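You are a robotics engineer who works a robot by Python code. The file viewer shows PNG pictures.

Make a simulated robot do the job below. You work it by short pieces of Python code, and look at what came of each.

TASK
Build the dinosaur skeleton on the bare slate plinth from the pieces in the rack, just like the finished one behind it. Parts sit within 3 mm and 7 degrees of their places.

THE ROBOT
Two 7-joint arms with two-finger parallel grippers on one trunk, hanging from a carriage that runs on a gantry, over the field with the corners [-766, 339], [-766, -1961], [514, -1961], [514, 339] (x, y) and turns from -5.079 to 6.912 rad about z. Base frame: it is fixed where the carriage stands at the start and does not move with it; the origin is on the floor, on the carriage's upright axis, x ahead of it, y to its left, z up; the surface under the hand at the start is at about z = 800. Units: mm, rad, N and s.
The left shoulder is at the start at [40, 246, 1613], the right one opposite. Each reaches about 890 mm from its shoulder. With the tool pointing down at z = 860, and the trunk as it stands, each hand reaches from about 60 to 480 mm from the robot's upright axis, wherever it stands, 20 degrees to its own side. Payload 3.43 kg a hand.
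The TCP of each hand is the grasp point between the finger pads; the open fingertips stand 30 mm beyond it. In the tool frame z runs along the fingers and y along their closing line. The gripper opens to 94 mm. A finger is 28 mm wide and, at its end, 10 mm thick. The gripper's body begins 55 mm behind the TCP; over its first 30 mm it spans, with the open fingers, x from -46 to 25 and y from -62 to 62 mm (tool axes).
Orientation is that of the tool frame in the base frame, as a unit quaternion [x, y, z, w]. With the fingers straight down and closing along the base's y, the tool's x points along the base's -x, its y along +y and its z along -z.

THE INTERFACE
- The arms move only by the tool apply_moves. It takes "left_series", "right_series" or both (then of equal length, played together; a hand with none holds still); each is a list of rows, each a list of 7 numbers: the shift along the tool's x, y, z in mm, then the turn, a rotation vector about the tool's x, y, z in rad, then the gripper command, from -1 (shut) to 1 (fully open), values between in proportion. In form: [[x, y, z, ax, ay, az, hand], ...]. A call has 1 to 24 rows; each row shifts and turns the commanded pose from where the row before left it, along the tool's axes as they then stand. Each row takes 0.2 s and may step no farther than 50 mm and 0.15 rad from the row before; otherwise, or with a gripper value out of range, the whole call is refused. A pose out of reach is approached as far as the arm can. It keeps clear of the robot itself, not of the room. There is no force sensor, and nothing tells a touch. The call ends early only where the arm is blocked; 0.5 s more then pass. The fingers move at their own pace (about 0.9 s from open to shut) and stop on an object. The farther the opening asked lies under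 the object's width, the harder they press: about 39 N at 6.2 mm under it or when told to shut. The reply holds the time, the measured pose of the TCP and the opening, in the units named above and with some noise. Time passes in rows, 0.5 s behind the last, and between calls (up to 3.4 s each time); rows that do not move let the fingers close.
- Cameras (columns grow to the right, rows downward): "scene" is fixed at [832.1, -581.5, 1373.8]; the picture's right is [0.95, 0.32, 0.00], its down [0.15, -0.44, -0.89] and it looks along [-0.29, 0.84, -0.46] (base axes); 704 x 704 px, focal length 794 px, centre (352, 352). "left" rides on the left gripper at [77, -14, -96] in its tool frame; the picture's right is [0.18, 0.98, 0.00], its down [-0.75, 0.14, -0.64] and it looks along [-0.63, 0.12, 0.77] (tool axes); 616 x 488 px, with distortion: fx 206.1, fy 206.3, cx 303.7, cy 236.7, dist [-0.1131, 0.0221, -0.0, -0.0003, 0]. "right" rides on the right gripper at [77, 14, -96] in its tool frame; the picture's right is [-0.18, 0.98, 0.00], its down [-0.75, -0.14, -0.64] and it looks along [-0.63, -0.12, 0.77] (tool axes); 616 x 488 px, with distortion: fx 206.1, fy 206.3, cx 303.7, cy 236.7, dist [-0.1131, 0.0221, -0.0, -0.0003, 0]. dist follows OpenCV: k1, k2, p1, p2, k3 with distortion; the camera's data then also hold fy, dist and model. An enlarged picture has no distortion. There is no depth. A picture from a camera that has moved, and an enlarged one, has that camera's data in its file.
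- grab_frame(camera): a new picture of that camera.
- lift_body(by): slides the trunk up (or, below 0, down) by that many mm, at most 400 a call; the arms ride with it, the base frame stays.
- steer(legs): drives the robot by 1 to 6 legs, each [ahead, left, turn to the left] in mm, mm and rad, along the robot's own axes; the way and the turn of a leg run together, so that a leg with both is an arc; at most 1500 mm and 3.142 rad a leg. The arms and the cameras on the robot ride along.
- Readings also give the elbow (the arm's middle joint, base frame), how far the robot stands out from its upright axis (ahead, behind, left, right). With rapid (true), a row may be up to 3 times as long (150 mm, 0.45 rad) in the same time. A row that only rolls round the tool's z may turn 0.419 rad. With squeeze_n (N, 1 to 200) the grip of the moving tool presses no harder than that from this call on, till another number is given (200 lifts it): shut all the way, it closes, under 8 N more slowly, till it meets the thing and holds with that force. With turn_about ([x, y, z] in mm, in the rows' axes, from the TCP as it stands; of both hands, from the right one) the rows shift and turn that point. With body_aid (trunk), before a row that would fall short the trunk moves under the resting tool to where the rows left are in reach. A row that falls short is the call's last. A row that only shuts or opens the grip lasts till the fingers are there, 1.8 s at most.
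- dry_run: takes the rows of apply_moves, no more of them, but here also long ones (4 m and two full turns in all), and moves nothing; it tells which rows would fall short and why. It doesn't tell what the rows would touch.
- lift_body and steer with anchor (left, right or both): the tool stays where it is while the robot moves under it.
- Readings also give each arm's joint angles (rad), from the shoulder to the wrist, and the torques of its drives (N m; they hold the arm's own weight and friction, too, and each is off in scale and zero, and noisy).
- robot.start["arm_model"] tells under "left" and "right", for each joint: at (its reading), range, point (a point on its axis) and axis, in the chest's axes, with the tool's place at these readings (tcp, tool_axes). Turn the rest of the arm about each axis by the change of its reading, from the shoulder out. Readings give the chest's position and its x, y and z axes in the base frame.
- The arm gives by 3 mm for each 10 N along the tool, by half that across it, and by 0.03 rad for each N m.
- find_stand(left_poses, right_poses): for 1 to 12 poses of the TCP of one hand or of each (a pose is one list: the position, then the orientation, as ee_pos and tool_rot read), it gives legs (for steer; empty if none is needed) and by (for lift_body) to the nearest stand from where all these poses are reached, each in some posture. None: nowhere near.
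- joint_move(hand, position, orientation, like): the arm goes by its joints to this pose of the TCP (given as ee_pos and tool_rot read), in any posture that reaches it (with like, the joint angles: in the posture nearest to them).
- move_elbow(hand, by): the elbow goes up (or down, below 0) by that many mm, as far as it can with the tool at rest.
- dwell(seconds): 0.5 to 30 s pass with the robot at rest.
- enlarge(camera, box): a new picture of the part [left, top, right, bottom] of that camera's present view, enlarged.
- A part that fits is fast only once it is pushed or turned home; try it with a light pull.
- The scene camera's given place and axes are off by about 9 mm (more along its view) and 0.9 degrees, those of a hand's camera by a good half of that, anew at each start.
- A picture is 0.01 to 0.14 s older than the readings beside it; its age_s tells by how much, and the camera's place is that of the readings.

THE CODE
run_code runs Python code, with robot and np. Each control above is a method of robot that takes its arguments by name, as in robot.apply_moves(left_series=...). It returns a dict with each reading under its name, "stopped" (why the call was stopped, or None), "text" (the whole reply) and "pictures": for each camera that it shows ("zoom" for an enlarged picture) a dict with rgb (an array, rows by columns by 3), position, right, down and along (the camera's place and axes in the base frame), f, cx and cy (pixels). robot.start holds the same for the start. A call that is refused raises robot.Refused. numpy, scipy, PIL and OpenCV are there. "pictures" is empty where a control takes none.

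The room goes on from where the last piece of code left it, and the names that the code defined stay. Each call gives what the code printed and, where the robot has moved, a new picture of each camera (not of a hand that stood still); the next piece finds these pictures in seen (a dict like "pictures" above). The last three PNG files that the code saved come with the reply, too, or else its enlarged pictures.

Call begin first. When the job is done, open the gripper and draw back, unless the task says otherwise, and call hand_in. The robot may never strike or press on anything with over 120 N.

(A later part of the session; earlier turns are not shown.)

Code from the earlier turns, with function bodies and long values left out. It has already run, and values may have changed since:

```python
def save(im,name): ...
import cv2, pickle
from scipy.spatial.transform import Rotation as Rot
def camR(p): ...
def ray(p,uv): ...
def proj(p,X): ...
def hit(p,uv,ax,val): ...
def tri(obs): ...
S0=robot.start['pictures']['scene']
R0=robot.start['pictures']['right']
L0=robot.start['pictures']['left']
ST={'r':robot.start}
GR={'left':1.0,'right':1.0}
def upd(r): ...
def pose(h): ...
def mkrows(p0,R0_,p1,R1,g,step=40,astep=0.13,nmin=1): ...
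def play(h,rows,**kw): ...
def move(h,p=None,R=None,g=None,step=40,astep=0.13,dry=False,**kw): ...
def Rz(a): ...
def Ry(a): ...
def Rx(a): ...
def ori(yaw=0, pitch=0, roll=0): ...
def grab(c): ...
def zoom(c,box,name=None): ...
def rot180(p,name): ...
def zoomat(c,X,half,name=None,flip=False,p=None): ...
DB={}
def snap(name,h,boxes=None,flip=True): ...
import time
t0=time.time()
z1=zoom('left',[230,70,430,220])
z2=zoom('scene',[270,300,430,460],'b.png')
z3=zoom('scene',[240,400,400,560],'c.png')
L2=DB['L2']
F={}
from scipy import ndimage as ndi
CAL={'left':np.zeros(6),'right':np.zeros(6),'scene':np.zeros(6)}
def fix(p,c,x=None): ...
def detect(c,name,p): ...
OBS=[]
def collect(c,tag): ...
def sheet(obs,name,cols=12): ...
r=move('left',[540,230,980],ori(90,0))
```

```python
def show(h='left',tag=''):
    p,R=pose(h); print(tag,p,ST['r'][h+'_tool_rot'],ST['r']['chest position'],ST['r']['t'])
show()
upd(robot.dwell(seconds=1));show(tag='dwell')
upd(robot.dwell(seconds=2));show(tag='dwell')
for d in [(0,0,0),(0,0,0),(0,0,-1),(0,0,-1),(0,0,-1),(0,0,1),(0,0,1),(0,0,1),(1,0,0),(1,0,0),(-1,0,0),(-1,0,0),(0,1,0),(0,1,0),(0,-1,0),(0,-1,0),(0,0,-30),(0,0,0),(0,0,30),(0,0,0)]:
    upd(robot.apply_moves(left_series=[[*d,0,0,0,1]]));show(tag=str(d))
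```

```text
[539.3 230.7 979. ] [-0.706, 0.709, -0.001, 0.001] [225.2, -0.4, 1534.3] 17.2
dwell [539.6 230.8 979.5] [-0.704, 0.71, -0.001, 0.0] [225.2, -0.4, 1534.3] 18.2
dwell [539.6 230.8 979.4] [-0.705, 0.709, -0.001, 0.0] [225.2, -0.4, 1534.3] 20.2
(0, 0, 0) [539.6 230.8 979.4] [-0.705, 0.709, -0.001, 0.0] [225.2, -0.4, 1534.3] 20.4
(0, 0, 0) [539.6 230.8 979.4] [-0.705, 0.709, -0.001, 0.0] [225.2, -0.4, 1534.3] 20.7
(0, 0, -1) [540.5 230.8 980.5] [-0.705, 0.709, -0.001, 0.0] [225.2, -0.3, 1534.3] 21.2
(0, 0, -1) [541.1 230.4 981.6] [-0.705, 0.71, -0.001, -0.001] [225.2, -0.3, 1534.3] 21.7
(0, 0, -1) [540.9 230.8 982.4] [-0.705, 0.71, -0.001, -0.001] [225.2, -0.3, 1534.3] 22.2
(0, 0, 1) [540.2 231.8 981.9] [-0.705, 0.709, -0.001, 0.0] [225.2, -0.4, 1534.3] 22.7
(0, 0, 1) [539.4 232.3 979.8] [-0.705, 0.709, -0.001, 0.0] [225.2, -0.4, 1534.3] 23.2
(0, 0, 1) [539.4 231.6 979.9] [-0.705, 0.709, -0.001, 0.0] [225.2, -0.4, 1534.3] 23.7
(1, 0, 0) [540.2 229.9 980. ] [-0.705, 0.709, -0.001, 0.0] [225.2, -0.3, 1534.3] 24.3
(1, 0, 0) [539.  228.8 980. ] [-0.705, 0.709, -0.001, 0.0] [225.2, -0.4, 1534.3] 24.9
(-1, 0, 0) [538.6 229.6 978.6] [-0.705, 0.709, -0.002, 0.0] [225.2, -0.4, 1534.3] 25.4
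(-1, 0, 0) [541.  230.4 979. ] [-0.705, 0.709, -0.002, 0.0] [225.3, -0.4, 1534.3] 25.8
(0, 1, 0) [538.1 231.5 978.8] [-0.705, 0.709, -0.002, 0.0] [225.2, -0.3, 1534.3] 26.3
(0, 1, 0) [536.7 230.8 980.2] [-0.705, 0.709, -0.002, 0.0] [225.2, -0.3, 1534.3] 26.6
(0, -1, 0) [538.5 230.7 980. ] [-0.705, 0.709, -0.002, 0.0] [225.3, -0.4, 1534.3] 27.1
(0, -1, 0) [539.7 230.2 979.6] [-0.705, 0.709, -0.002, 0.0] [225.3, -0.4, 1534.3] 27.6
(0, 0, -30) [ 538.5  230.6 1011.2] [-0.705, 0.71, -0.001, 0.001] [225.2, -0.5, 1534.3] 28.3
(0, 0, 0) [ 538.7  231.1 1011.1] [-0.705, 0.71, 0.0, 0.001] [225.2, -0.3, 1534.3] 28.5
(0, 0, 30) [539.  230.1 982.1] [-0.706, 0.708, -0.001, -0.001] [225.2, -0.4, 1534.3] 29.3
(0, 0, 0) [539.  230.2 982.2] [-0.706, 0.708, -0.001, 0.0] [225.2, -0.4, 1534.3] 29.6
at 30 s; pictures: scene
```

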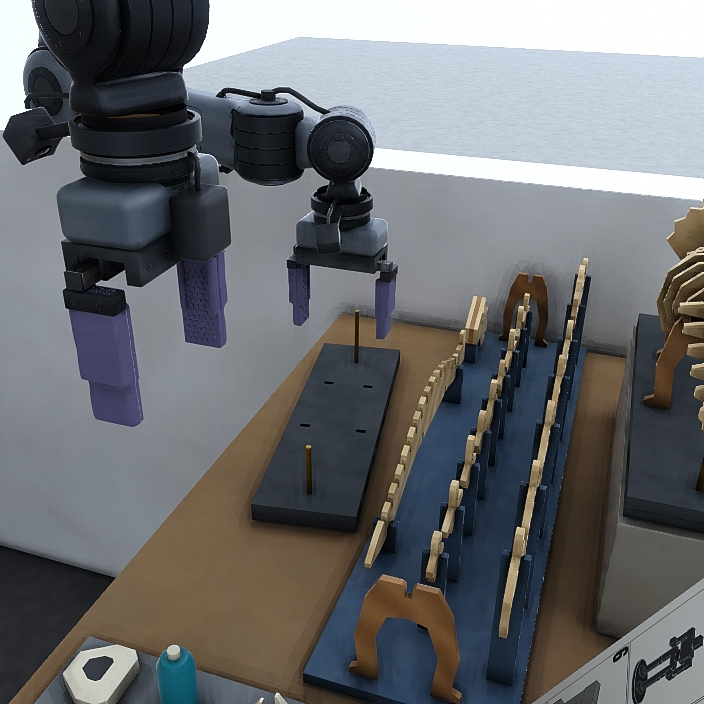

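```python
CMD={}
def sync(h): CMD[h]=pose(h)
sync('left');sync('right')
CMD['left']=(np.array([539.3,230.7,980.]),ori(90,0))
def go(h,p=None,R=None,g=None,step=40,astep=0.13,quiet=False,nmin=1,**kw):
    p0,R0_=CMD[h]
    p=p0 if p is None else np.array(p,float); R=R0_ if R is None else R
    if g is not None: GR[h]=g
    rows=mkrows(p0,R0_,p,R,GR[h],step,astep,nmin)
    r=play(h,rows,**kw)
    CMD[h]=(p.copy(),R.copy())
    p2,R2=pose(h)
    if r.get('stopped') or 'short' in r['text']:
        print('!!',r['text'][:400]); sync(h)
    if not quiet: print(h,'at',p2,'err',p2-p,'rot',np.degrees(Rot.from_matrix(R2@R.T).as_rotvec()),'w',r[h+'_width'])
    return r
def bundle(cams,obs=None,verbose=True):
    from scipy.optimize import least_squares
    obs=[o for o in (obs or OBS) if o['c'] in cams]
    names=sorted({o['name'] for o in obs})
    def res(x):
        cal={c:x[6*i:6*i+6] for i,c in enumerate(cams)}; P=x[6*len(cams):].reshape(-1,3); out=[]
        for o in obs:
            q=fix(o['p'],o['c'],cal[o['c']]); X=P[names.index(o['name'])]
            d=(X-q['position'])@q['along']
            out+=list((proj(q,X)[0]-o['uv'])/q['f']*d*( (X-q['position'])@q['along']/np.linalg.norm(X-q['position'])))
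        for c in cams: out+=list(cal[c][:3]/30)+list(cal[c][3:]/0.05)
        return np.array(out)
    x0=np.concatenate([CAL[c] for c in cams]+[F[n] for n in names])
    s=least_squares(res,x0,loss='soft_l1',f_scale=0.5,x_scale=np.concatenate([[1,1,1,.005,.005,.005]]*len(cams)+[np.ones(3*len(names))]))
    for i,c in enumerate(cams): CAL[c]=s.x[6*i:6*i+6]; print(c,CAL[c][:3],np.degrees(CAL[c][3:]))
    for i,n in enumerate(names): F[n]=s.x[6*len(cams)+3*i:][:3]; print(n,F[n])
    rr=s.fun[:2*len(obs)].reshape(-1,2); print('rms mm',np.sqrt((rr**2).mean()))
    if verbose:
        for t in dict.fromkeys((o['c'],o['tag']) for o in obs):
            m=np.array([(o['c'],o['tag'])==t for o in obs]); print(t,m.sum(),rr[m].mean(0),rr[m].std(0))
    return s
n0=len(OBS)
for i,(p,R) in enumerate([([540,290,950],ori(90,0)),([540,200,990],ori(90,20)),([540,330,1010],ori(100,-20)),([530,250,1000],ori(135,0)),([560,260,950],ori(10,0)),([600,260,990],ori(10,-20)),([520,250,960],ori(10,20)),([550,230,980],ori(-40,0)),([550,200,1000],ori(-75,0))]):
    go('left',p,R); collect('left','e%d'%i)
sheet(OBS[n0:],'a.png')
s=bundle(['left','scene'])
```

```text
left at [540.8 290.4 951.5] err [0.8 0.4 1.5] rot [-0.16  0.   -0.32] w 93.9
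left at [541.2 202.  988.9] err [ 1.2  2.  -1.1] rot [-0.05  0.23  0.12] w 93.9
left at [ 539.4  331.9 1007. ] err [-0.6  1.9 -3. ] rot [-0.09 -0.08 -0.11] w 93.9
left at [529.7 250.4 999.3] err [-0.3  0.4 -0.7] rot [ 0.11 -0.04 -0.18] w 93.9
left at [560.3 259.8 950.4] err [ 0.3 -0.2  0.4] rot [ 0.11  0.01 -0.24] w 93.9
left at [599.9 261.5 989.1] err [-0.1  1.5 -0.9] rot [ 0.16 -0.1   0.11] w 93.9
left at [520.1 250.  961.3] err [0.1 0.  1.3] rot [-0.05  0.33  0.02] w 93.9
left at [549.9 230.4 980.2] err [-0.1  0.4  0.2] rot [-0.22  0.08 -0.24] w 93.9
left at [551.3 202.  999.5] err [ 1.3  2.  -0.5] rot [-0.11  0.23 -0.14] w 93.9
left [ 7.58 -0.96  6.4 ] [-0.2  -0.5  -0.17]
scene [-1.93  1.39 17.46] [-0.12  0.12 -0.11]
p_f [509.76 378.83 902.41]
p_r [556.71  77.88 882.37]
s_ff [545.88 318.25 821.46]
s_fn [492.85 310.05 821.7 ]
s_rf [570.85 212.35 821.2 ]
s_rn [501.08 201.6  821.46]
rms mm 0.6055231226329038
('left', 'a') 6 [ 0.11 -1.09] [0.27 0.15]
('left', 'b') 6 [-0.59 -0.18] [0.4  0.13]
('left', 'c') 3 [0.15 0.25] [0.15 0.16]
('left', 'd') 4 [-1.67 -0.29] [0.09 0.13]
('scene', 's') 6 [-0. -0.] [0.07 0.06]
('left', 'e0') 4 [0.3  0.06] [0.12 0.13]
('left', 'e1') 5 [0.62 0.83] [0.24 0.22]
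('left', 'e2') 5 [-0.61  0.07] [0.57 0.09]
('left', 'e3') 4 [ 0.2  -1.08] [0.1  0.11]
('left', 'e4') 5 [-0.59 -0.27] [0.29 0.19]
('left', 'e5') 6 [0.15 0.4 ] [0.34 0.3 ]
('left', 'e6') 5 [0.9  0.25] [0.19 0.04]
('left', 'e7') 4 [0.41 0.25] [0.14 0.14]
('left', 'e8') 5 [-0.28  0.19] [0.09 0.35]
at 48 s; pictures: scene, left, a.png
```

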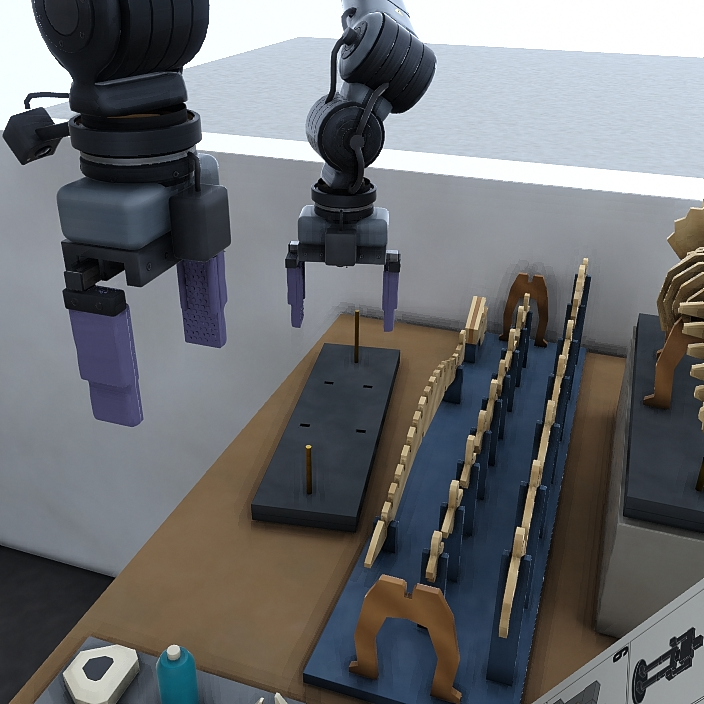

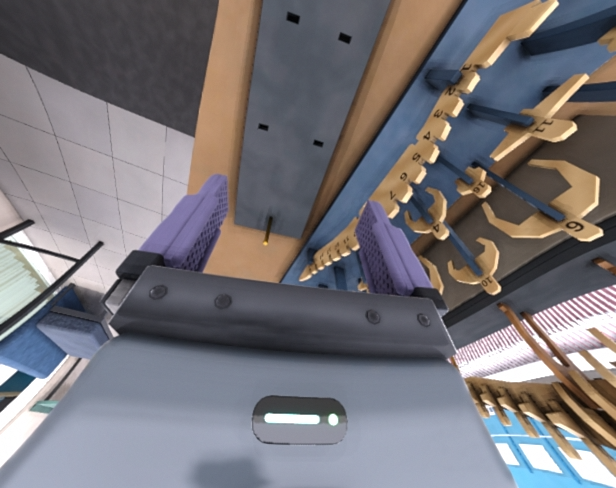

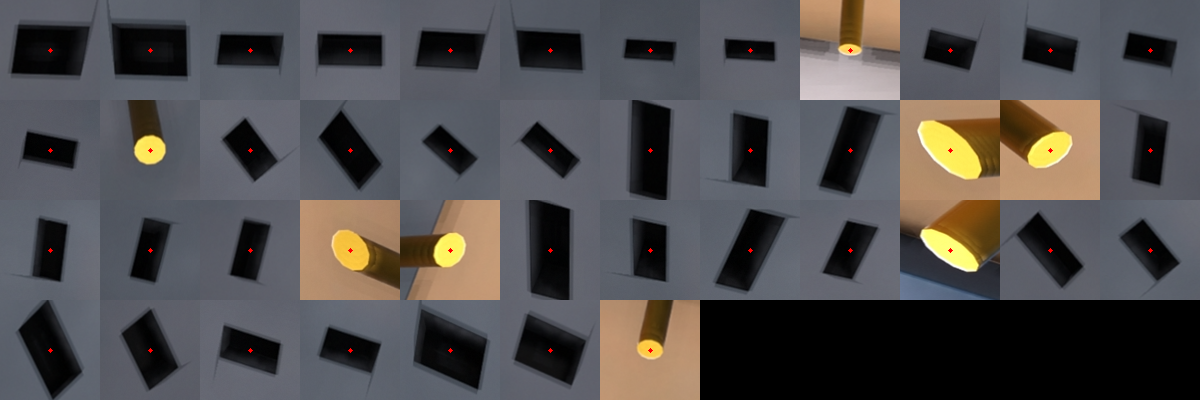

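```python
def orth(M):
    u,s,vt=np.linalg.svd(M); return u@vt
MNT={}
for h,pp in (('left',L0),('right',R0)):
    Rt=Rot.from_quat(robot.start[h+'_tool_rot']).as_matrix()
    MNT[h]=(Rt.T@(pp['position']-np.array(robot.start[h+'_ee_pos'])),Rt.T@camR(pp))
print(MNT)
def withpose(p,h,P):
    q=dict(p); q['position']=P[0]+P[1]@MNT[h][0]; q['right'],q['down'],q['along']=(P[1]@MNT[h][1]).T; return q
EP=[([540,290,950],ori(90,0)),([540,200,990],ori(90,20)),([540,330,1010],ori(100,-20)),([530,250,1000],ori(135,0)),([560,260,950],ori(10,0)),([600,260,990],ori(10,-20)),([520,250,960],ori(10,20)),([550,230,980],ori(-40,0)),([550,200,1000],ori(-75,0))]
O2=[]
for o in OBS:
    if o['tag'][0]=='e':
        P=EP[int(o['tag'][1:])]; o2=dict(o); o2['p']=withpose(o['p'],'left',(np.array(P[0],float),P[1])); O2.append(o2)
    elif o['c']=='scene': O2.append(o)
print('measured'); s=bundle(['left','scene'],[o for o in OBS if o['tag'][0] in 'es'])
print('commanded'); s=bundle(['left','scene'],O2)
```

```text
{'left': (array([ 76.79, -13.21, -96.77]), array([[ 0.18, -0.75, -0.63],
       [ 0.98,  0.14,  0.12],
       [ 0.  , -0.64,  0.77]])), 'right': (array([ 75.31,  16.7 , -96.25]), array([[-0.18, -0.75, -0.63],
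       [ 0.98, -0.14, -0.12],
       [ 0.  , -0.64,  0.77]]))}
measured
left [ 7.07 -2.12  5.1 ] [-0.56 -0.33 -0.17]
scene [-4.37  2.19 13.76] [-0.08  0.23 -0.44]
p_f [508.88 379.24 902.26]
p_r [556.56  76.93 881.8 ]
s_ff [545.78 318.51 821.07]
s_fn [492.52 310.29 821.05]
s_rf [570.98 212.2  820.73]
s_rn [500.98 201.32 820.67]
rms mm 0.4885042069586968
('scene', 's') 6 [-0.  0.] [0.06 0.05]
('left', 'e0') 4 [0.23 0.14] [0.08 0.07]
('left', 'e1') 5 [0.61 0.31] [0.16 0.06]
('left', 'e2') 5 [-0.74 -0.07] [0.26 0.1 ]
('left', 'e3') 4 [ 0.07 -1.39] [0.07 0.04]
('left', 'e4') 5 [-0.66 -0.28] [0.28 0.12]
('left', 'e5') 6 [-0.07  0.19] [0.27 0.31]
('left', 'e6') 5 [0.8 0.1] [0.09 0.07]
('left', 'e7') 4 [0.26 0.11] [0.1  0.18]
('left', 'e8') 5 [-0.48 -0.01] [0.12 0.26]
commanded
left [ 2.44 -1.83  0.14] [-0.98  0.33  0.05]
scene [-3.72  0.08 -2.73] [-0.08  0.14 -0.7 ]
p_f [508.04 378.18 905.97]
p_r [556.79  73.46 884.23]
s_ff [545.58 317.67 823.33]
s_fn [491.46 308.95 823.25]
s_rf [571.46 210.27 822.47]
s_rn [500.7  198.81 822.27]
rms mm 0.6156411855023823
('scene', 's') 6 [0. 0.] [0.08 0.11]
('left', 'e0') 4 [-0.24 -0.3 ] [0.3  0.17]
('left', 'e1') 5 [-0.55  0.4 ] [0.25 0.7 ]
('left', 'e2') 5 [-0.25  0.28] [0.39 0.19]
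('left', 'e3') 4 [1.06 0.04] [0.16 0.07]
('left', 'e4') 5 [-0.59  0.29] [0.28 0.54]
('left', 'e5') 6 [ 1.36 -0.37] [0.26 0.51]
('left', 'e6') 5 [ 0.13 -0.39] [0.36 0.23]
('left', 'e7') 4 [-0.88  0.45] [0.14 0.15]
('left', 'e8') 5 [ 0.36 -0.09] [0.14 0.15]
at 48 s; pictures: none, as the robot has not moved
```

```python
s=bundle(['left','scene'],verbose=False)
from scipy.optimize import least_squares
def pnp(obs,c):
    # returns world-frame correction (shift at camera, rotvec)
    def res(x):
        out=[]
        for o in obs:
            q=fix(o['p'],c); R=Rot.from_rotvec(x[3:]).as_matrix()@camR(q)
            q['position']=q['position']+x[:3]; q['right'],q['down'],q['along']=R.T
            out+=list(proj(q,F[o['name']])[0]-o['uv'])
        return np.array(out)
    s=least_squares(res,np.zeros(6),x_scale=[1,1,1,.005,.005,.005]); return s.x,np.sqrt((s.fun**2).mean())
go('left',[560,230,1000],ori(9,0))
T=[]
for i,d in enumerate([(0,0,0),(0,0,-1),(0,0,0),(1,0,0),(0,0,0),(0,1,0),(0,0,0),(0,0,20),(0,0,0),(0,0,-20),(0,0,0),(0,0,0.01)]):
    go('left',np.array([560,230,1000.])+d,quiet=True)
    upd(robot.dwell(seconds=0.5))
    ob=collect('left','t%d'%i); del OBS[-len(ob):]
    x,e=pnp(ob,'left'); q=fix(ob[0]['p'],'left'); pm=pose('left')[0]
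    true=q['position']+x[:3]+Rot.from_rotvec(x[3:]).as_matrix()@(pm-q['position'])
    T.append((true-CMD['left'][0],pm-CMD['left'][0]))
    print(d,len(ob),'true-cmd',T[-1][0],'read-cmd',T[-1][1],'rot corr',np.degrees(x[3:]),'px',round(e,2))
```

```text
left [ 7.58 -0.96  6.4 ] [-0.2  -0.5  -0.17]
scene [-1.93  1.39 17.46] [-0.12  0.12 -0.11]
p_f [509.76 378.83 902.41]
p_r [556.71  77.88 882.37]
s_ff [545.88 318.25 821.46]
s_fn [492.85 310.05 821.7 ]
s_rf [570.85 212.35 821.2 ]
s_rn [501.08 201.6  821.46]
rms mm 0.6055229176099122
left at [560.4 230.  999.9] err [ 0.4  0.  -0.1] rot [-0.03  0.34 -0.17] w 93.9
(0, 0, 0) 6 true-cmd [ 1.06 -1.   -0.01] read-cmd [ 0.3  0.1 -0.1] rot corr [0.06 0.15 0.05] px 0.28
(0, 0, -1) 6 true-cmd [ 1.15 -1.02  0.9 ] read-cmd [0.4 0.  0.9] rot corr [0.05 0.13 0.05] px 0.33
(0, 0, 0) 6 true-cmd [ 2.2  -0.99  0.38] read-cmd [ 0.7 -0.6  0.5] rot corr [0.18 0.18 0.11] px 0.33
(1, 0, 0) 6 true-cmd [ 1.79 -0.8   0.02] read-cmd [ 0.2 -0.8  0. ] rot corr [0.21 0.1  0.02] px 0.33
(0, 0, 0) 6 true-cmd [1.03 0.63 0.06] read-cmd [ 0.5  0.1 -0.1] rot corr [0.28 0.21 0.12] px 0.31
(0, 1, 0) 6 true-cmd [2.25 0.73 0.17] read-cmd [1.9 0.4 0.2] rot corr [0.12 0.2  0.08] px 0.3
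(0, 0, 0) 6 true-cmd [2.29 0.14 0.02] read-cmd [1.5 0.6 0.4] rot corr [0.17 0.12 0.02] px 0.32
(0, 0, 20) 5 true-cmd [ 2.27 -0.34  0.16] read-cmd [ 0.7 -0.2  0.4] rot corr [0.01 0.26 0.03] px 0.17
(0, 0, 0) 6 true-cmd [2.8  0.16 1.55] read-cmd [1.8 1.5 0.6] rot corr [0.18 0.17 0.04] px 0.3
(0, 0, -20) 6 true-cmd [3.27 0.58 1.19] read-cmd [2.6 1.6 0.7] rot corr [0.23 0.13 0.02] px 0.34
(0, 0, 0) 6 true-cmd [ 2.41  0.58 -1.14] read-cmd [ 2.3  1.7 -1.1] rot corr [0.25 0.18 0.03] px 0.29
(0, 0, 0.01) 6 true-cmd [ 2.4   0.45 -1.17] read-cmd [ 2.3   1.5  -1.11] rot corr [0.23 0.19 0.02] px 0.29
at 63 s; pictures: scene, left, 259_zoom.png, 260_zoom.png, 261_zoom.png
```

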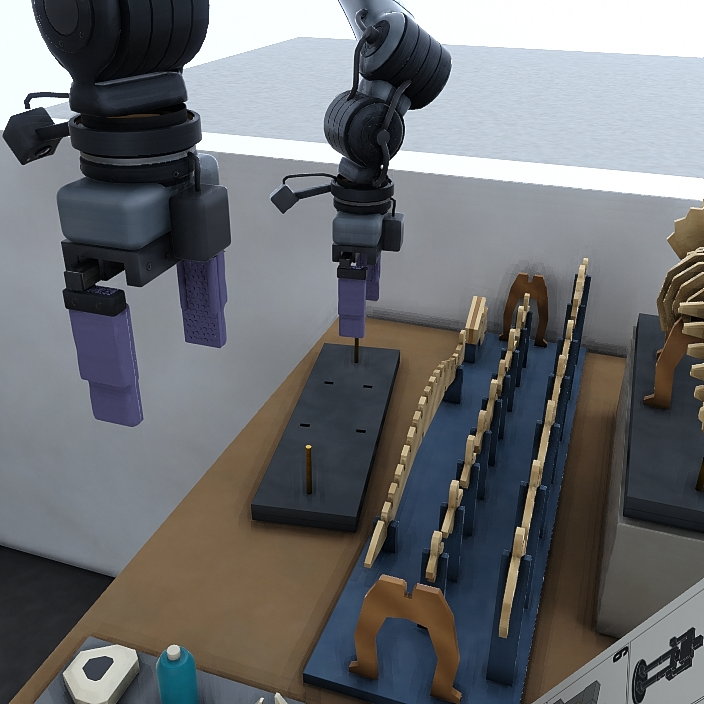

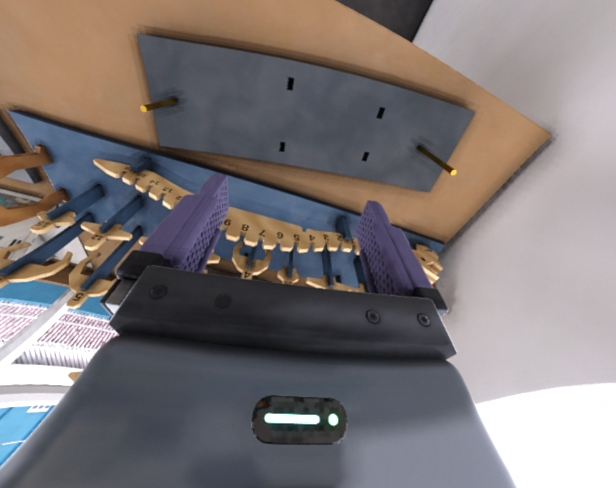

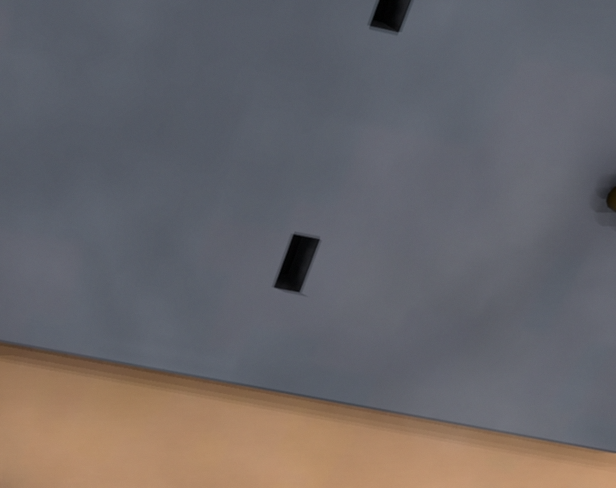

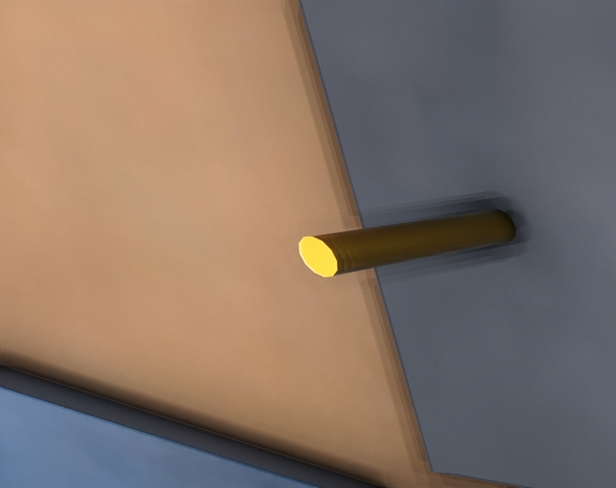

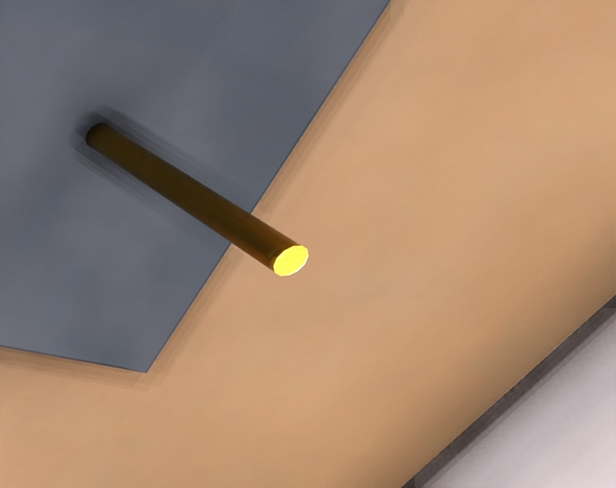

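```python
def bundle2(cams,obs=None,sp=0.5,sr=0.12,sm=0.08):
    obs=[o for o in (obs or OBS) if o['c'] in cams]
    names=sorted({o['name'] for o in obs}); views=list(dict.fromkeys((o['c'],o['tag']) for o in obs if o['c']!='scene'))
    nc=6*len(cams); npt=3*len(names)
    pre=[(camR(o['p']),np.array(o['p']['position']),(o['uv']-[o['p']['cx'],o['p']['cy']])/o['p']['f'],cams.index(o['c']),names.index(o['name']),views.index((o['c'],o['tag'])) if o['c']!='scene' else -1) for o in obs]
    def res(x):
        C=x[:nc].reshape(-1,6);P=x[nc:nc+npt].reshape(-1,3);V=x[nc+npt:].reshape(-1,6);out=[]
        RC=Rot.from_rotvec(C[:,3:]).as_matrix();RV=Rot.from_rotvec(V[:,3:]).as_matrix()
        for R,p,n,ci,ni,vi in pre:
            pos=p+R@C[ci,:3];Rr=R@RC[ci]
            if vi>=0: pos=pos+V[vi,:3];Rr=RV[vi]@Rr
            c=(P[ni]-pos)@Rr
            out+=list((c[:2]-n*c[2])*c[2]/np.linalg.norm(c)/sm)
        return np.concatenate([out,(C[:,:3]/10).ravel(),(C[:,3:]/0.02).ravel(),(V[:,:3]/sp).ravel(),(V[:,3:]/np.radians(sr)).ravel()])
    x0=np.concatenate([CAL[c] for c in cams]+[F[n] for n in names]+[np.zeros(6*len(views))])
    s=least_squares(res,x0,loss='soft_l1',f_scale=2,x_scale=np.concatenate([[1,1,1,.005,.005,.005]]*len(cams)+[np.ones(npt)]+[[1,1,1,.005,.005,.005]]*len(views)))
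    sd=np.sqrt(np.diag(np.linalg.inv(s.jac.T@s.jac)))
    for i,c in enumerate(cams): CAL[c]=s.x[6*i:6*i+6]; print(c,CAL[c][:3],np.degrees(CAL[c][3:]),'sd',sd[6*i:6*i+3],np.degrees(sd[6*i+3:6*i+6]))
    for i,n in enumerate(names): F[n]=s.x[nc+3*i:][:3]; print(n,F[n],sd[nc+3*i:][:3])
    V=s.x[nc+npt:].reshape(-1,6)
    print('rms',np.sqrt((s.fun[:2*len(obs)]**2).mean())*sm,'view sd',V[:,:3].std(0),np.degrees(V[:,3:].std(0)))
    return s
s=bundle2(['left','scene'])
print(np.linalg.norm(F['s_rn']-F['s_rf']),np.linalg.norm(F['s_fn']-F['s_ff']),np.linalg.norm((F['s_fn']+F['s_ff']-F['s_rn']-F['s_rf'])/2))
def draw(z,c,pts,col=(255,0,0),im=None,line=False,r=2):
    im=z['rgb'].copy() if im is None else im
    uv=proj(fix(z,c) if c else z,pts)
    if line: cv2.polylines(im,[np.round(uv*16).astype(np.int32)],True,col,1,cv2.LINE_AA,4)
    else:
        for u in uv: cv2.circle(im,tuple(np.round(u*16).astype(int)),r*16,col,-1,cv2.LINE_AA,4)
    return im
P,R=pose('left');w=ST['r']['left_width']
pts=[P+R@np.array([sx*14,sy*(w/2+t),zz]) for sx in(-1,1) for sy in(-1,1) for t in (0,10) for zz in (30,)]
z=zoom('left',[180,140,420,300]);save(draw(z,'left',pts),'a.png')
go('left',g=-1);upd(robot.dwell(seconds=1.2))
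P,R=pose('left');w=ST['r']['left_width'];print(w)
pts=[P+R@np.array([sx*14,sy*(w/2+t),zz]) for sx in(-1,1) for sy in(-1,1) for t in (0,10) for zz in (30,0)]
z=zoom('left',[230,160,380,280]);save(draw(z,'left',pts),'b.png')
z=zoomat('scene',P+[0,0,30],80);save(draw(z,'scene',pts),'c.png')
```

```text
left [ 5.26 -0.99  3.46] [-0.46  0.13 -0.35] sd [0.4  0.84 1.27] [0.07 0.13 0.15]
scene [ 1.03 -0.25  8.89] [-0.15 -0.1  -0.62] sd [3.02 1.98 4.98] [0.11 0.17 0.11]
p_f [507.81 379.43 903.44] [0.54 0.71 1.  ]
p_r [557.52  76.44 883.06] [0.58 0.86 0.94]
s_ff [545.12 318.98 821.71] [0.37 0.46 0.95]
s_fn [491.62 310.22 821.68] [0.43 0.45 0.96]
s_rf [571.19 212.19 821.48] [0.31 0.31 0.93]
s_rn [500.96 200.69 821.45] [0.35 0.35 0.94]
rms 0.025975261017374886 view sd [0.53 0.4  0.55] [0.06 0.08 0.06]
71.16749161968006 54.2121969258545 109.59575516702857
left at [562.3 231.5 998.9] err [ 2.3   1.5  -1.11] rot [-0.01  0.11 -0.28] w 0.0
0.0
at 66 s; pictures: scene, left, a.png, b.png, c.png
```

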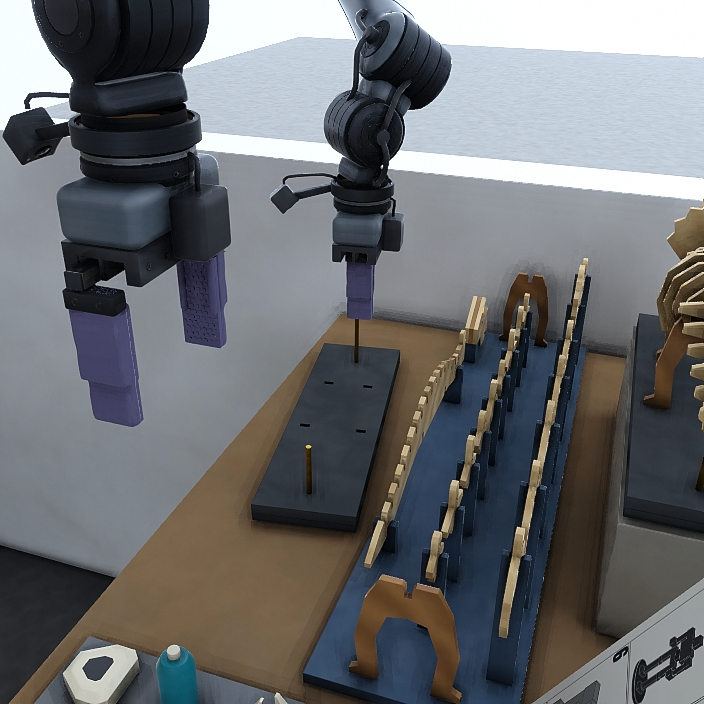

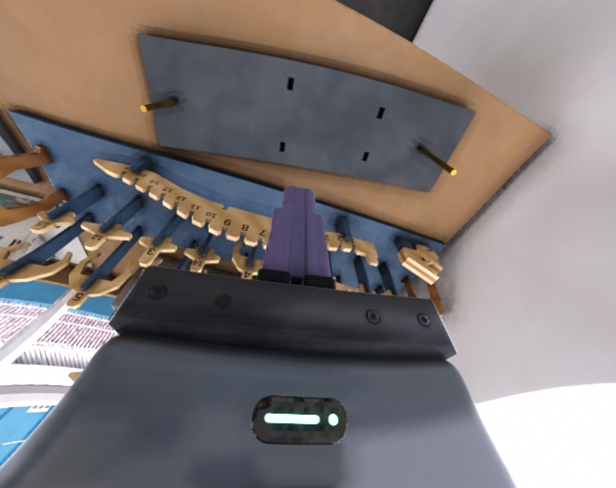

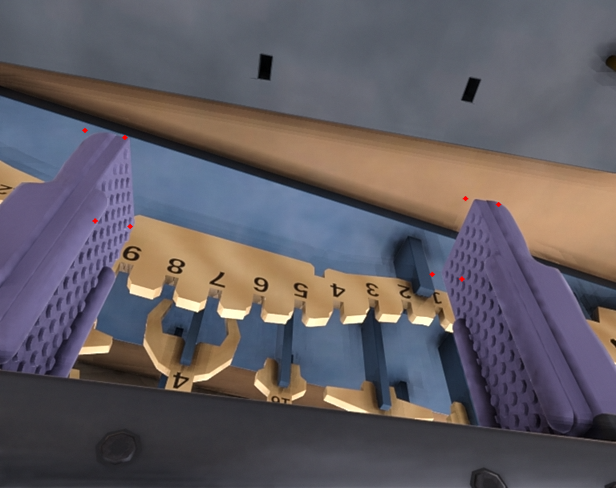

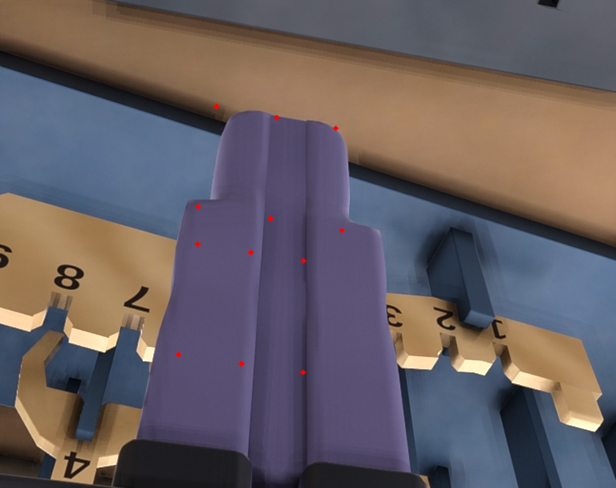

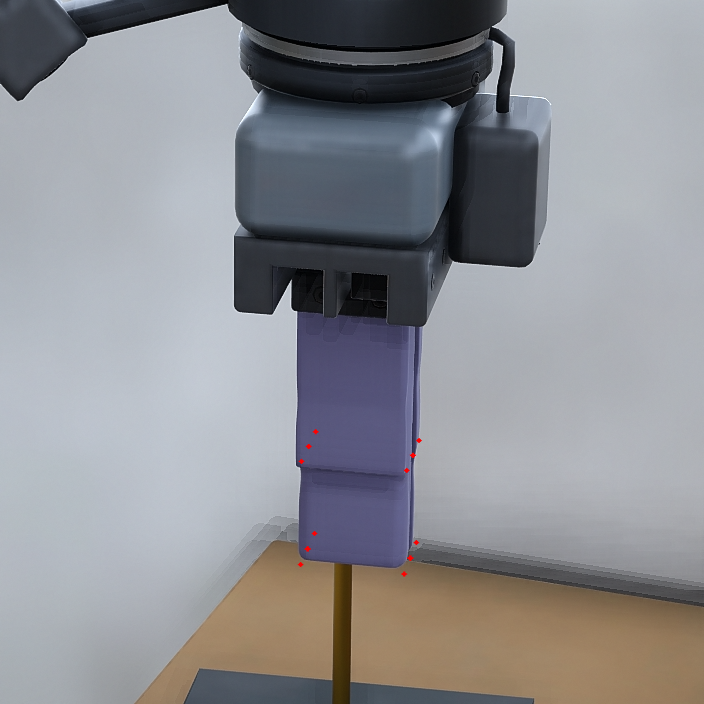

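```python
sync('left');ims=[]
for i,(yw,pos) in enumerate([(-71,[545,200,960]),(19,[545,230,950]),(109,[535,270,950]),(160,[535,290,980])]):
    go('left',pos,ori(yw,0));upd(robot.dwell(seconds=0.5))
    collect('left','f%d'%i)
    P,R=pose('left')
    pts=[P+R@np.array([sx*14,sy*t,zz]) for sx in(-1,1) for sy in(-1,1) for t in (0,10) for zz in (30,0)]
    z=zoomat('scene',P+[0,0,-5],30);ims.append(cv2.resize(draw(z,'scene',pts,r=3),(480,480),interpolation=cv2.INTER_AREA))
save(np.vstack([np.hstack(ims[:2]),np.hstack(ims[2:])]),'a.png')
s=bundle2(['left','scene'])
```

```text
left at [543.7 198.8 962.2] err [-1.3 -1.2  2.2] rot [0.23 0.12 0.28] w 0.0
left at [543.8 229.  951.4] err [-1.2 -1.   1.4] rot [0.09 0.13 0.23] w 0.0
left at [533.  269.4 951.5] err [-2.  -0.6  1.5] rot [-0.32 -0.05  0.12] w 0.0
left at [531.9 288.4 979.9] err [-3.1 -1.6 -0.1] rot [-0.09  0.13  0.3 ] w 0.0
left [ 5.19 -1.71  4.99] [-0.45  0.15 -0.36] sd [0.32 0.78 1.19] [0.06 0.13 0.14]
scene [ 1.5  -0.43 15.65] [-0.19 -0.13 -0.61] sd [2.91 1.85 4.58] [0.1  0.17 0.1 ]
p_f [507.99 378.44 903.04] [0.49 0.63 0.99]
p_r [557.39  77.65 882.89] [0.56 0.78 0.94]
s_ff [545.03 318.42 821.83] [0.32 0.39 0.94]
s_fn [491.88 309.68 821.88] [0.37 0.38 0.94]
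s_rf [570.95 212.38 821.66] [0.27 0.27 0.92]
s_rn [501.21 200.94 821.65] [0.3  0.3  0.92]
rms 0.36330486569965303 view sd [0.48 0.36 0.6 ] [0.05 0.08 0.06]
at 78 s; pictures: scene, left, a.png
```

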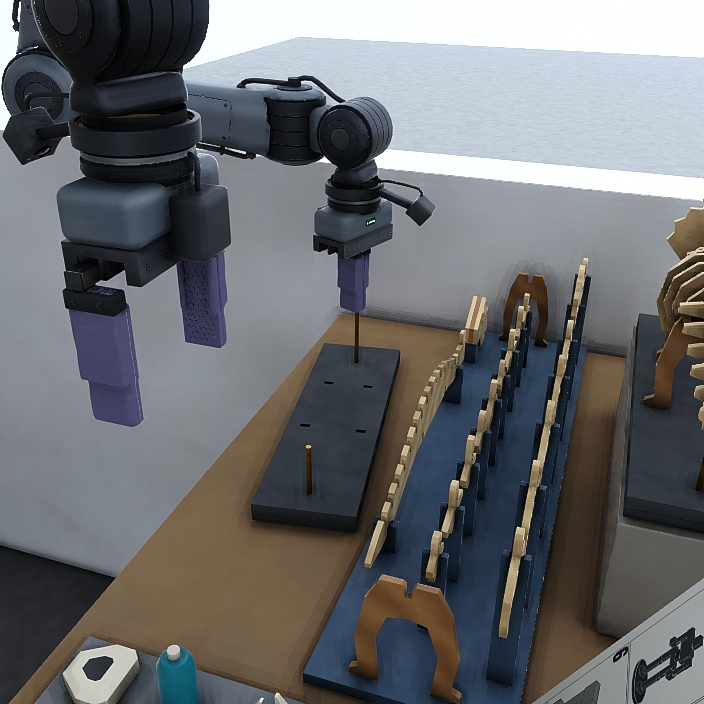

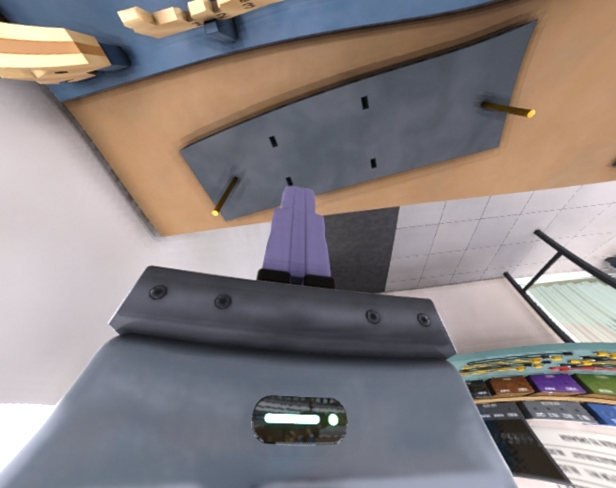

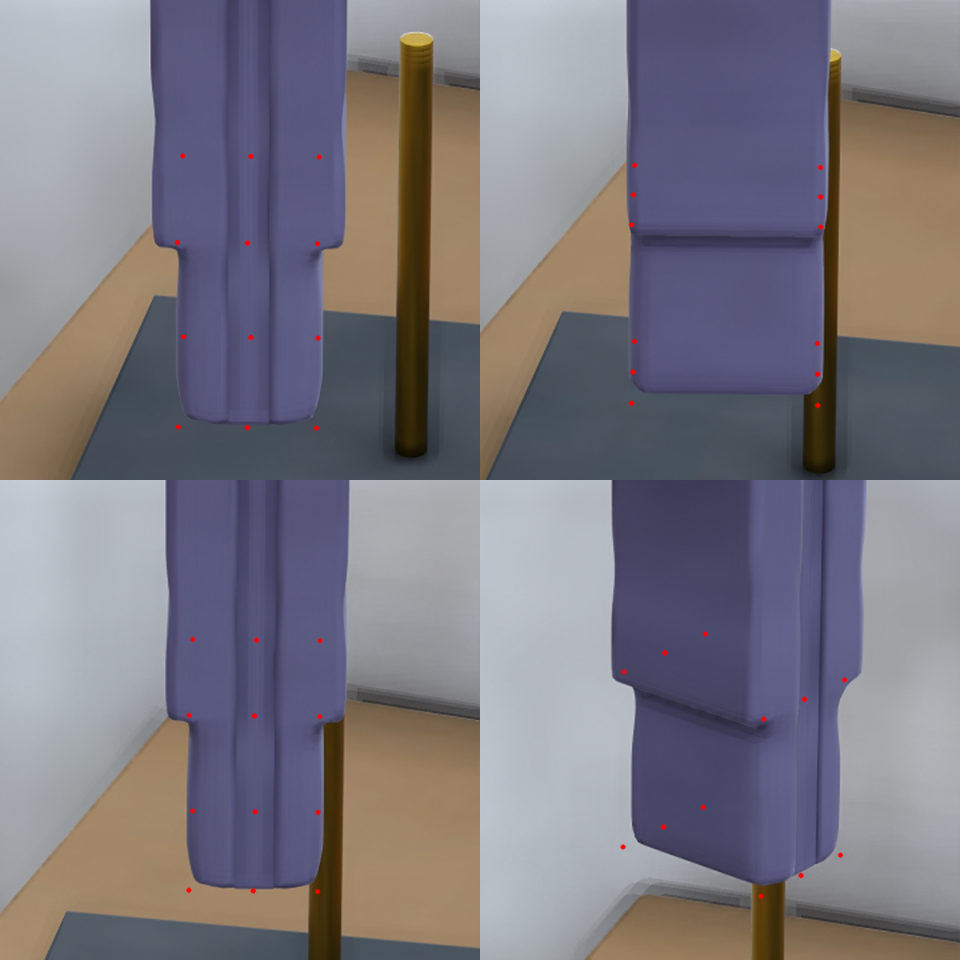

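```python
bad=[]
s=bundle2(['left','scene'])
ob=[o for o in OBS if o['c'] in('left','scene')]
rr=np.linalg.norm(s.fun[:2*len(ob)].reshape(-1,2),axis=1)*0.08
for o,e in zip(ob,rr):
    if e>0.3: print('drop',o['tag'],o['name'],e); OBS[:]=[q for q in OBS if q is not o]
s=bundle2(['left','scene'])
def mnt(h):
    p=grab(h);P,R=pose(h); return R.T@(p['position']-P),np.degrees(Rot.from_matrix(MNT[h][1].T@R.T@camR(p)).as_rotvec())
print(mnt('left'),mnt('right'))
for k in ['L1','L2']:
    p=DB[k];P,R=p['tcp'];print(R.T@(p['position']-P))
for yw in (120,90,50,9):
    go('left',[540,250,980],ori(yw,0),quiet=True);upd(robot.dwell(seconds=0.5));print(yw,mnt('left'))
P,R=pose('left')
pts=[P+R@np.array([sx*14,sy*t,zz]) for sx in(1,) for sy in(-1,1) for t in (0,10) for zz in (30,0,-30)]
z=zoom('left',[240,170,360,290]);save(draw(z,'left',pts),'b.png')
```

```text
left [ 5.19 -1.71  4.99] [-0.45  0.15 -0.36] sd [0.32 0.78 1.19] [0.06 0.13 0.14]
scene [ 1.5  -0.43 15.65] [-0.19 -0.13 -0.61] sd [2.91 1.85 4.58] [0.1  0.17 0.1 ]
p_f [507.99 378.44 903.04] [0.49 0.63 0.99]
p_r [557.39  77.65 882.89] [0.56 0.78 0.94]
s_ff [545.03 318.42 821.83] [0.32 0.39 0.94]
s_fn [491.88 309.68 821.88] [0.37 0.38 0.94]
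s_rf [570.95 212.38 821.66] [0.27 0.27 0.92]
s_rn [501.21 200.94 821.65] [0.3  0.3  0.92]
rms 0.3633048859612799 view sd [0.48 0.36 0.6 ] [0.05 0.08 0.06]
drop f2 s_fn 4.71606091595463
left [ 5.17 -1.5   4.26] [-0.48  0.15 -0.36] sd [0.31 0.78 1.17] [0.06 0.13 0.14]
scene [ 1.15 -0.74 12.45] [-0.2  -0.11 -0.63] sd [2.9  1.85 4.46] [0.1  0.17 0.1 ]
p_f [507.87 378.88 903.17] [0.48 0.61 0.98]
p_r [557.4   77.1  882.98] [0.56 0.77 0.93]
s_ff [545.04 318.66 821.75] [0.32 0.38 0.94]
s_fn [491.74 309.91 821.7 ] [0.36 0.38 0.94]
s_rf [571.04 212.27 821.56] [0.26 0.27 0.92]
s_rn [501.08 200.79 821.53] [0.3  0.3  0.92]
rms 0.025746055209048123 view sd [0.47 0.36 0.56] [0.05 0.07 0.06]
(array([ 76.1 , -14.83, -96.61]), array([0.18, 0.03, 0.02])) (array([ 77.17,  14.38, -96.98]), array([0.03, 0.03, 0.1 ]))
[ 78.44 -14.6  -96.29]
[ 75.02 -12.84 -97.55]
120 (array([ 76.36, -14.22, -96.05]), array([ 0.17,  0.15, -0.04]))
90 (array([ 75.38, -14.3 , -96.55]), array([ 0.08,  0.21, -0.08]))
50 (array([ 75.86, -14.2 , -96.21]), array([ 0.2 ,  0.18, -0.  ]))
9 (array([ 76.83, -14.18, -96.83]), array([0.1 , 0.17, 0.06]))
at 86 s; pictures: scene, left, b.png
```

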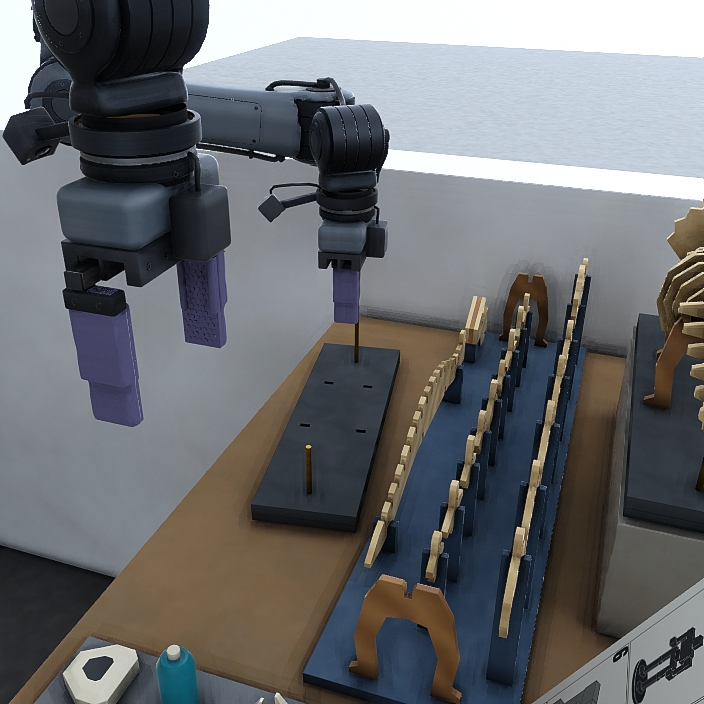

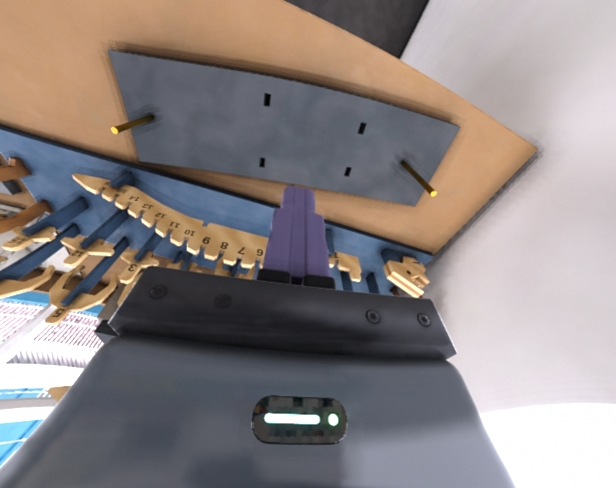

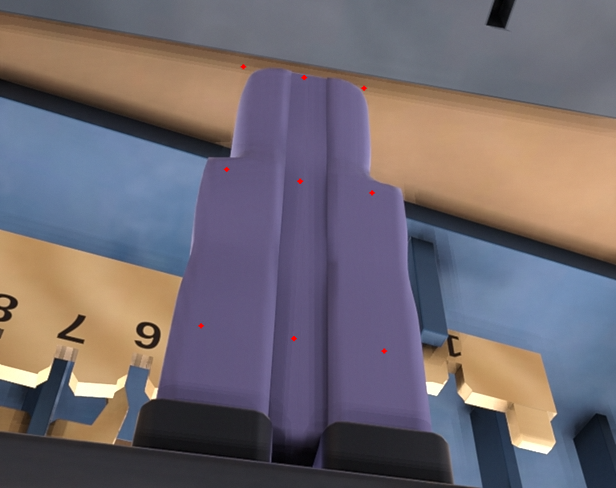

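```python
def mkR(r,a):
    a=np.array(a)/np.linalg.norm(a); r=np.array(r)-a*(a@np.array(r)); r/=np.linalg.norm(r); return np.stack([r,np.cross(a,r),a],1)
MNT={'left':(np.array([76.6,-14.3,-96.4]),mkR([.184,.983,0],[-.6313,.1185,.7664])),'right':(np.array([76.6,14.3,-96.4]),mkR([-.184,.983,0],[-.6313,-.1185,.7664]))}
CAL['left'][0]-=0.4
def best(h,p=None):
    # tool pose: mean of the reading and of the camera's given pose
    p=p or grab(h); P,R=pose(h); Rc=camR(p)@MNT[h][1].T; Pc=p['position']-Rc@MNT[h][0]
    Rm=orth(R+1.5*Rc); cam=(p['position']+P+Rm@MNT[h][0])/2
    return cam-Rm@MNT[h][0],Rm
def Z(c,X=None,half=50,name=None,box=None,flip=None,key=None):
    # calibrated zoom about a point
    p=grab(c)
    if box is None:
        u,v=proj(fix(p,c),X)[0]; H,W=p['rgb'].shape[:2]; hh=half*H/W
        u=np.clip(u,half,W-half);v=np.clip(v,hh,H-hh); box=[u-half,v-hh,u+half,v+hh]
    z=zoom(c,box)
    if c!='scene':
        B=best(c,p); z=withpose(z,c,B); z['tcp']=B
    z=fix(z,c)
    if flip is None: flip=(z['down'][2]>0)
    if flip:
        H,W=z['rgb'].shape[:2]; z['rgb']=np.ascontiguousarray(z['rgb'][::-1,::-1]); z['right']=-z['right'];z['down']=-z['down'];z['cx']=W-1-z['cx'];z['cy']=H-1-z['cy']
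    if name: save(z['rgb'],name)
    if key: DB[key]=z
    return z
def ortho(z,O,U,V,ur,vr,s=5,grid=10,name=None,lab=True):
    # picture of the plane O+u*U+v*V; u to the right, v upward
    us=np.arange(ur[0],ur[1],np.sign(ur[1]-ur[0])/s);vs=np.arange(vr[1],vr[0],-1/s)
    uu,vv=np.meshgrid(us,vs);X=np.array(O,float)+uu.reshape(-1,1)*np.array(U)+vv.reshape(-1,1)*np.array(V)
    out=None
    for q in (z if isinstance(z,list) else [z]):
        m=proj(q,X).reshape(len(vs),len(us),2).astype(np.float32)
        im=cv2.remap(q['rgb'],m[...,0],m[...,1],cv2.INTER_CUBIC)
        H,W=q['rgb'].shape[:2]; ok=(m[...,0]>1)&(m[...,0]<W-2)&(m[...,1]>1)&(m[...,1]<H-2)
        if out is None: out=im*ok[...,None];have=ok
        else: out=np.where((ok&~have)[...,None],im,out);have|=ok
    im=np.ascontiguousarray(out.astype(np.uint8))
    if grid:
        ov=im.copy()
        for u in np.arange(np.ceil(min(ur)/grid)*grid,max(ur),grid):
            x=int(round(abs(u-ur[0])*s));cv2.line(ov,(x,0),(x,im.shape[0]),(0,255,0),1)
        for v in np.arange(np.ceil(vr[0]/grid)*grid,vr[1],grid):
            y=int(round((vr[1]-v)*s));cv2.line(ov,(0,y),(im.shape[1],y),(0,255,0),1)
        im=cv2.addWeighted(im,0.72,ov,0.28,0)
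        k=grid*int(np.ceil(36/(grid*s)))
        for u in np.arange(np.ceil(min(ur)/k)*k,max(ur),k): cv2.putText(im,'%g'%u,(int(abs(u-ur[0])*s)+1,11),0,0.38,(255,0,0),1,cv2.LINE_AA)
        for v in np.arange(np.ceil(vr[0]/k)*k,vr[1],k): cv2.putText(im,'%g'%v,(1,int((vr[1]-v)*s)-2),0,0.38,(255,0,0),1,cv2.LINE_AA)
    if name: save(im,name)
    return im
go('left',[610,450,1030],ori(45,25),g=-1);upd(robot.dwell(seconds=0.5))
Z('left',[730,555,870],75,'a.png',key='fl1')
Z('left',[665,500,860],55,'b.png',key='sk1')
Z('scene',[710,540,870],60,'c.png',key='fls')
```

```text
left at [ 605.   448.9 1031.8] err [-5.  -1.1  1.8] rot [-0.1  -0.22  0.41] w 0.0
at 88 s; pictures: scene, left, a.png, b.png, c.png
```

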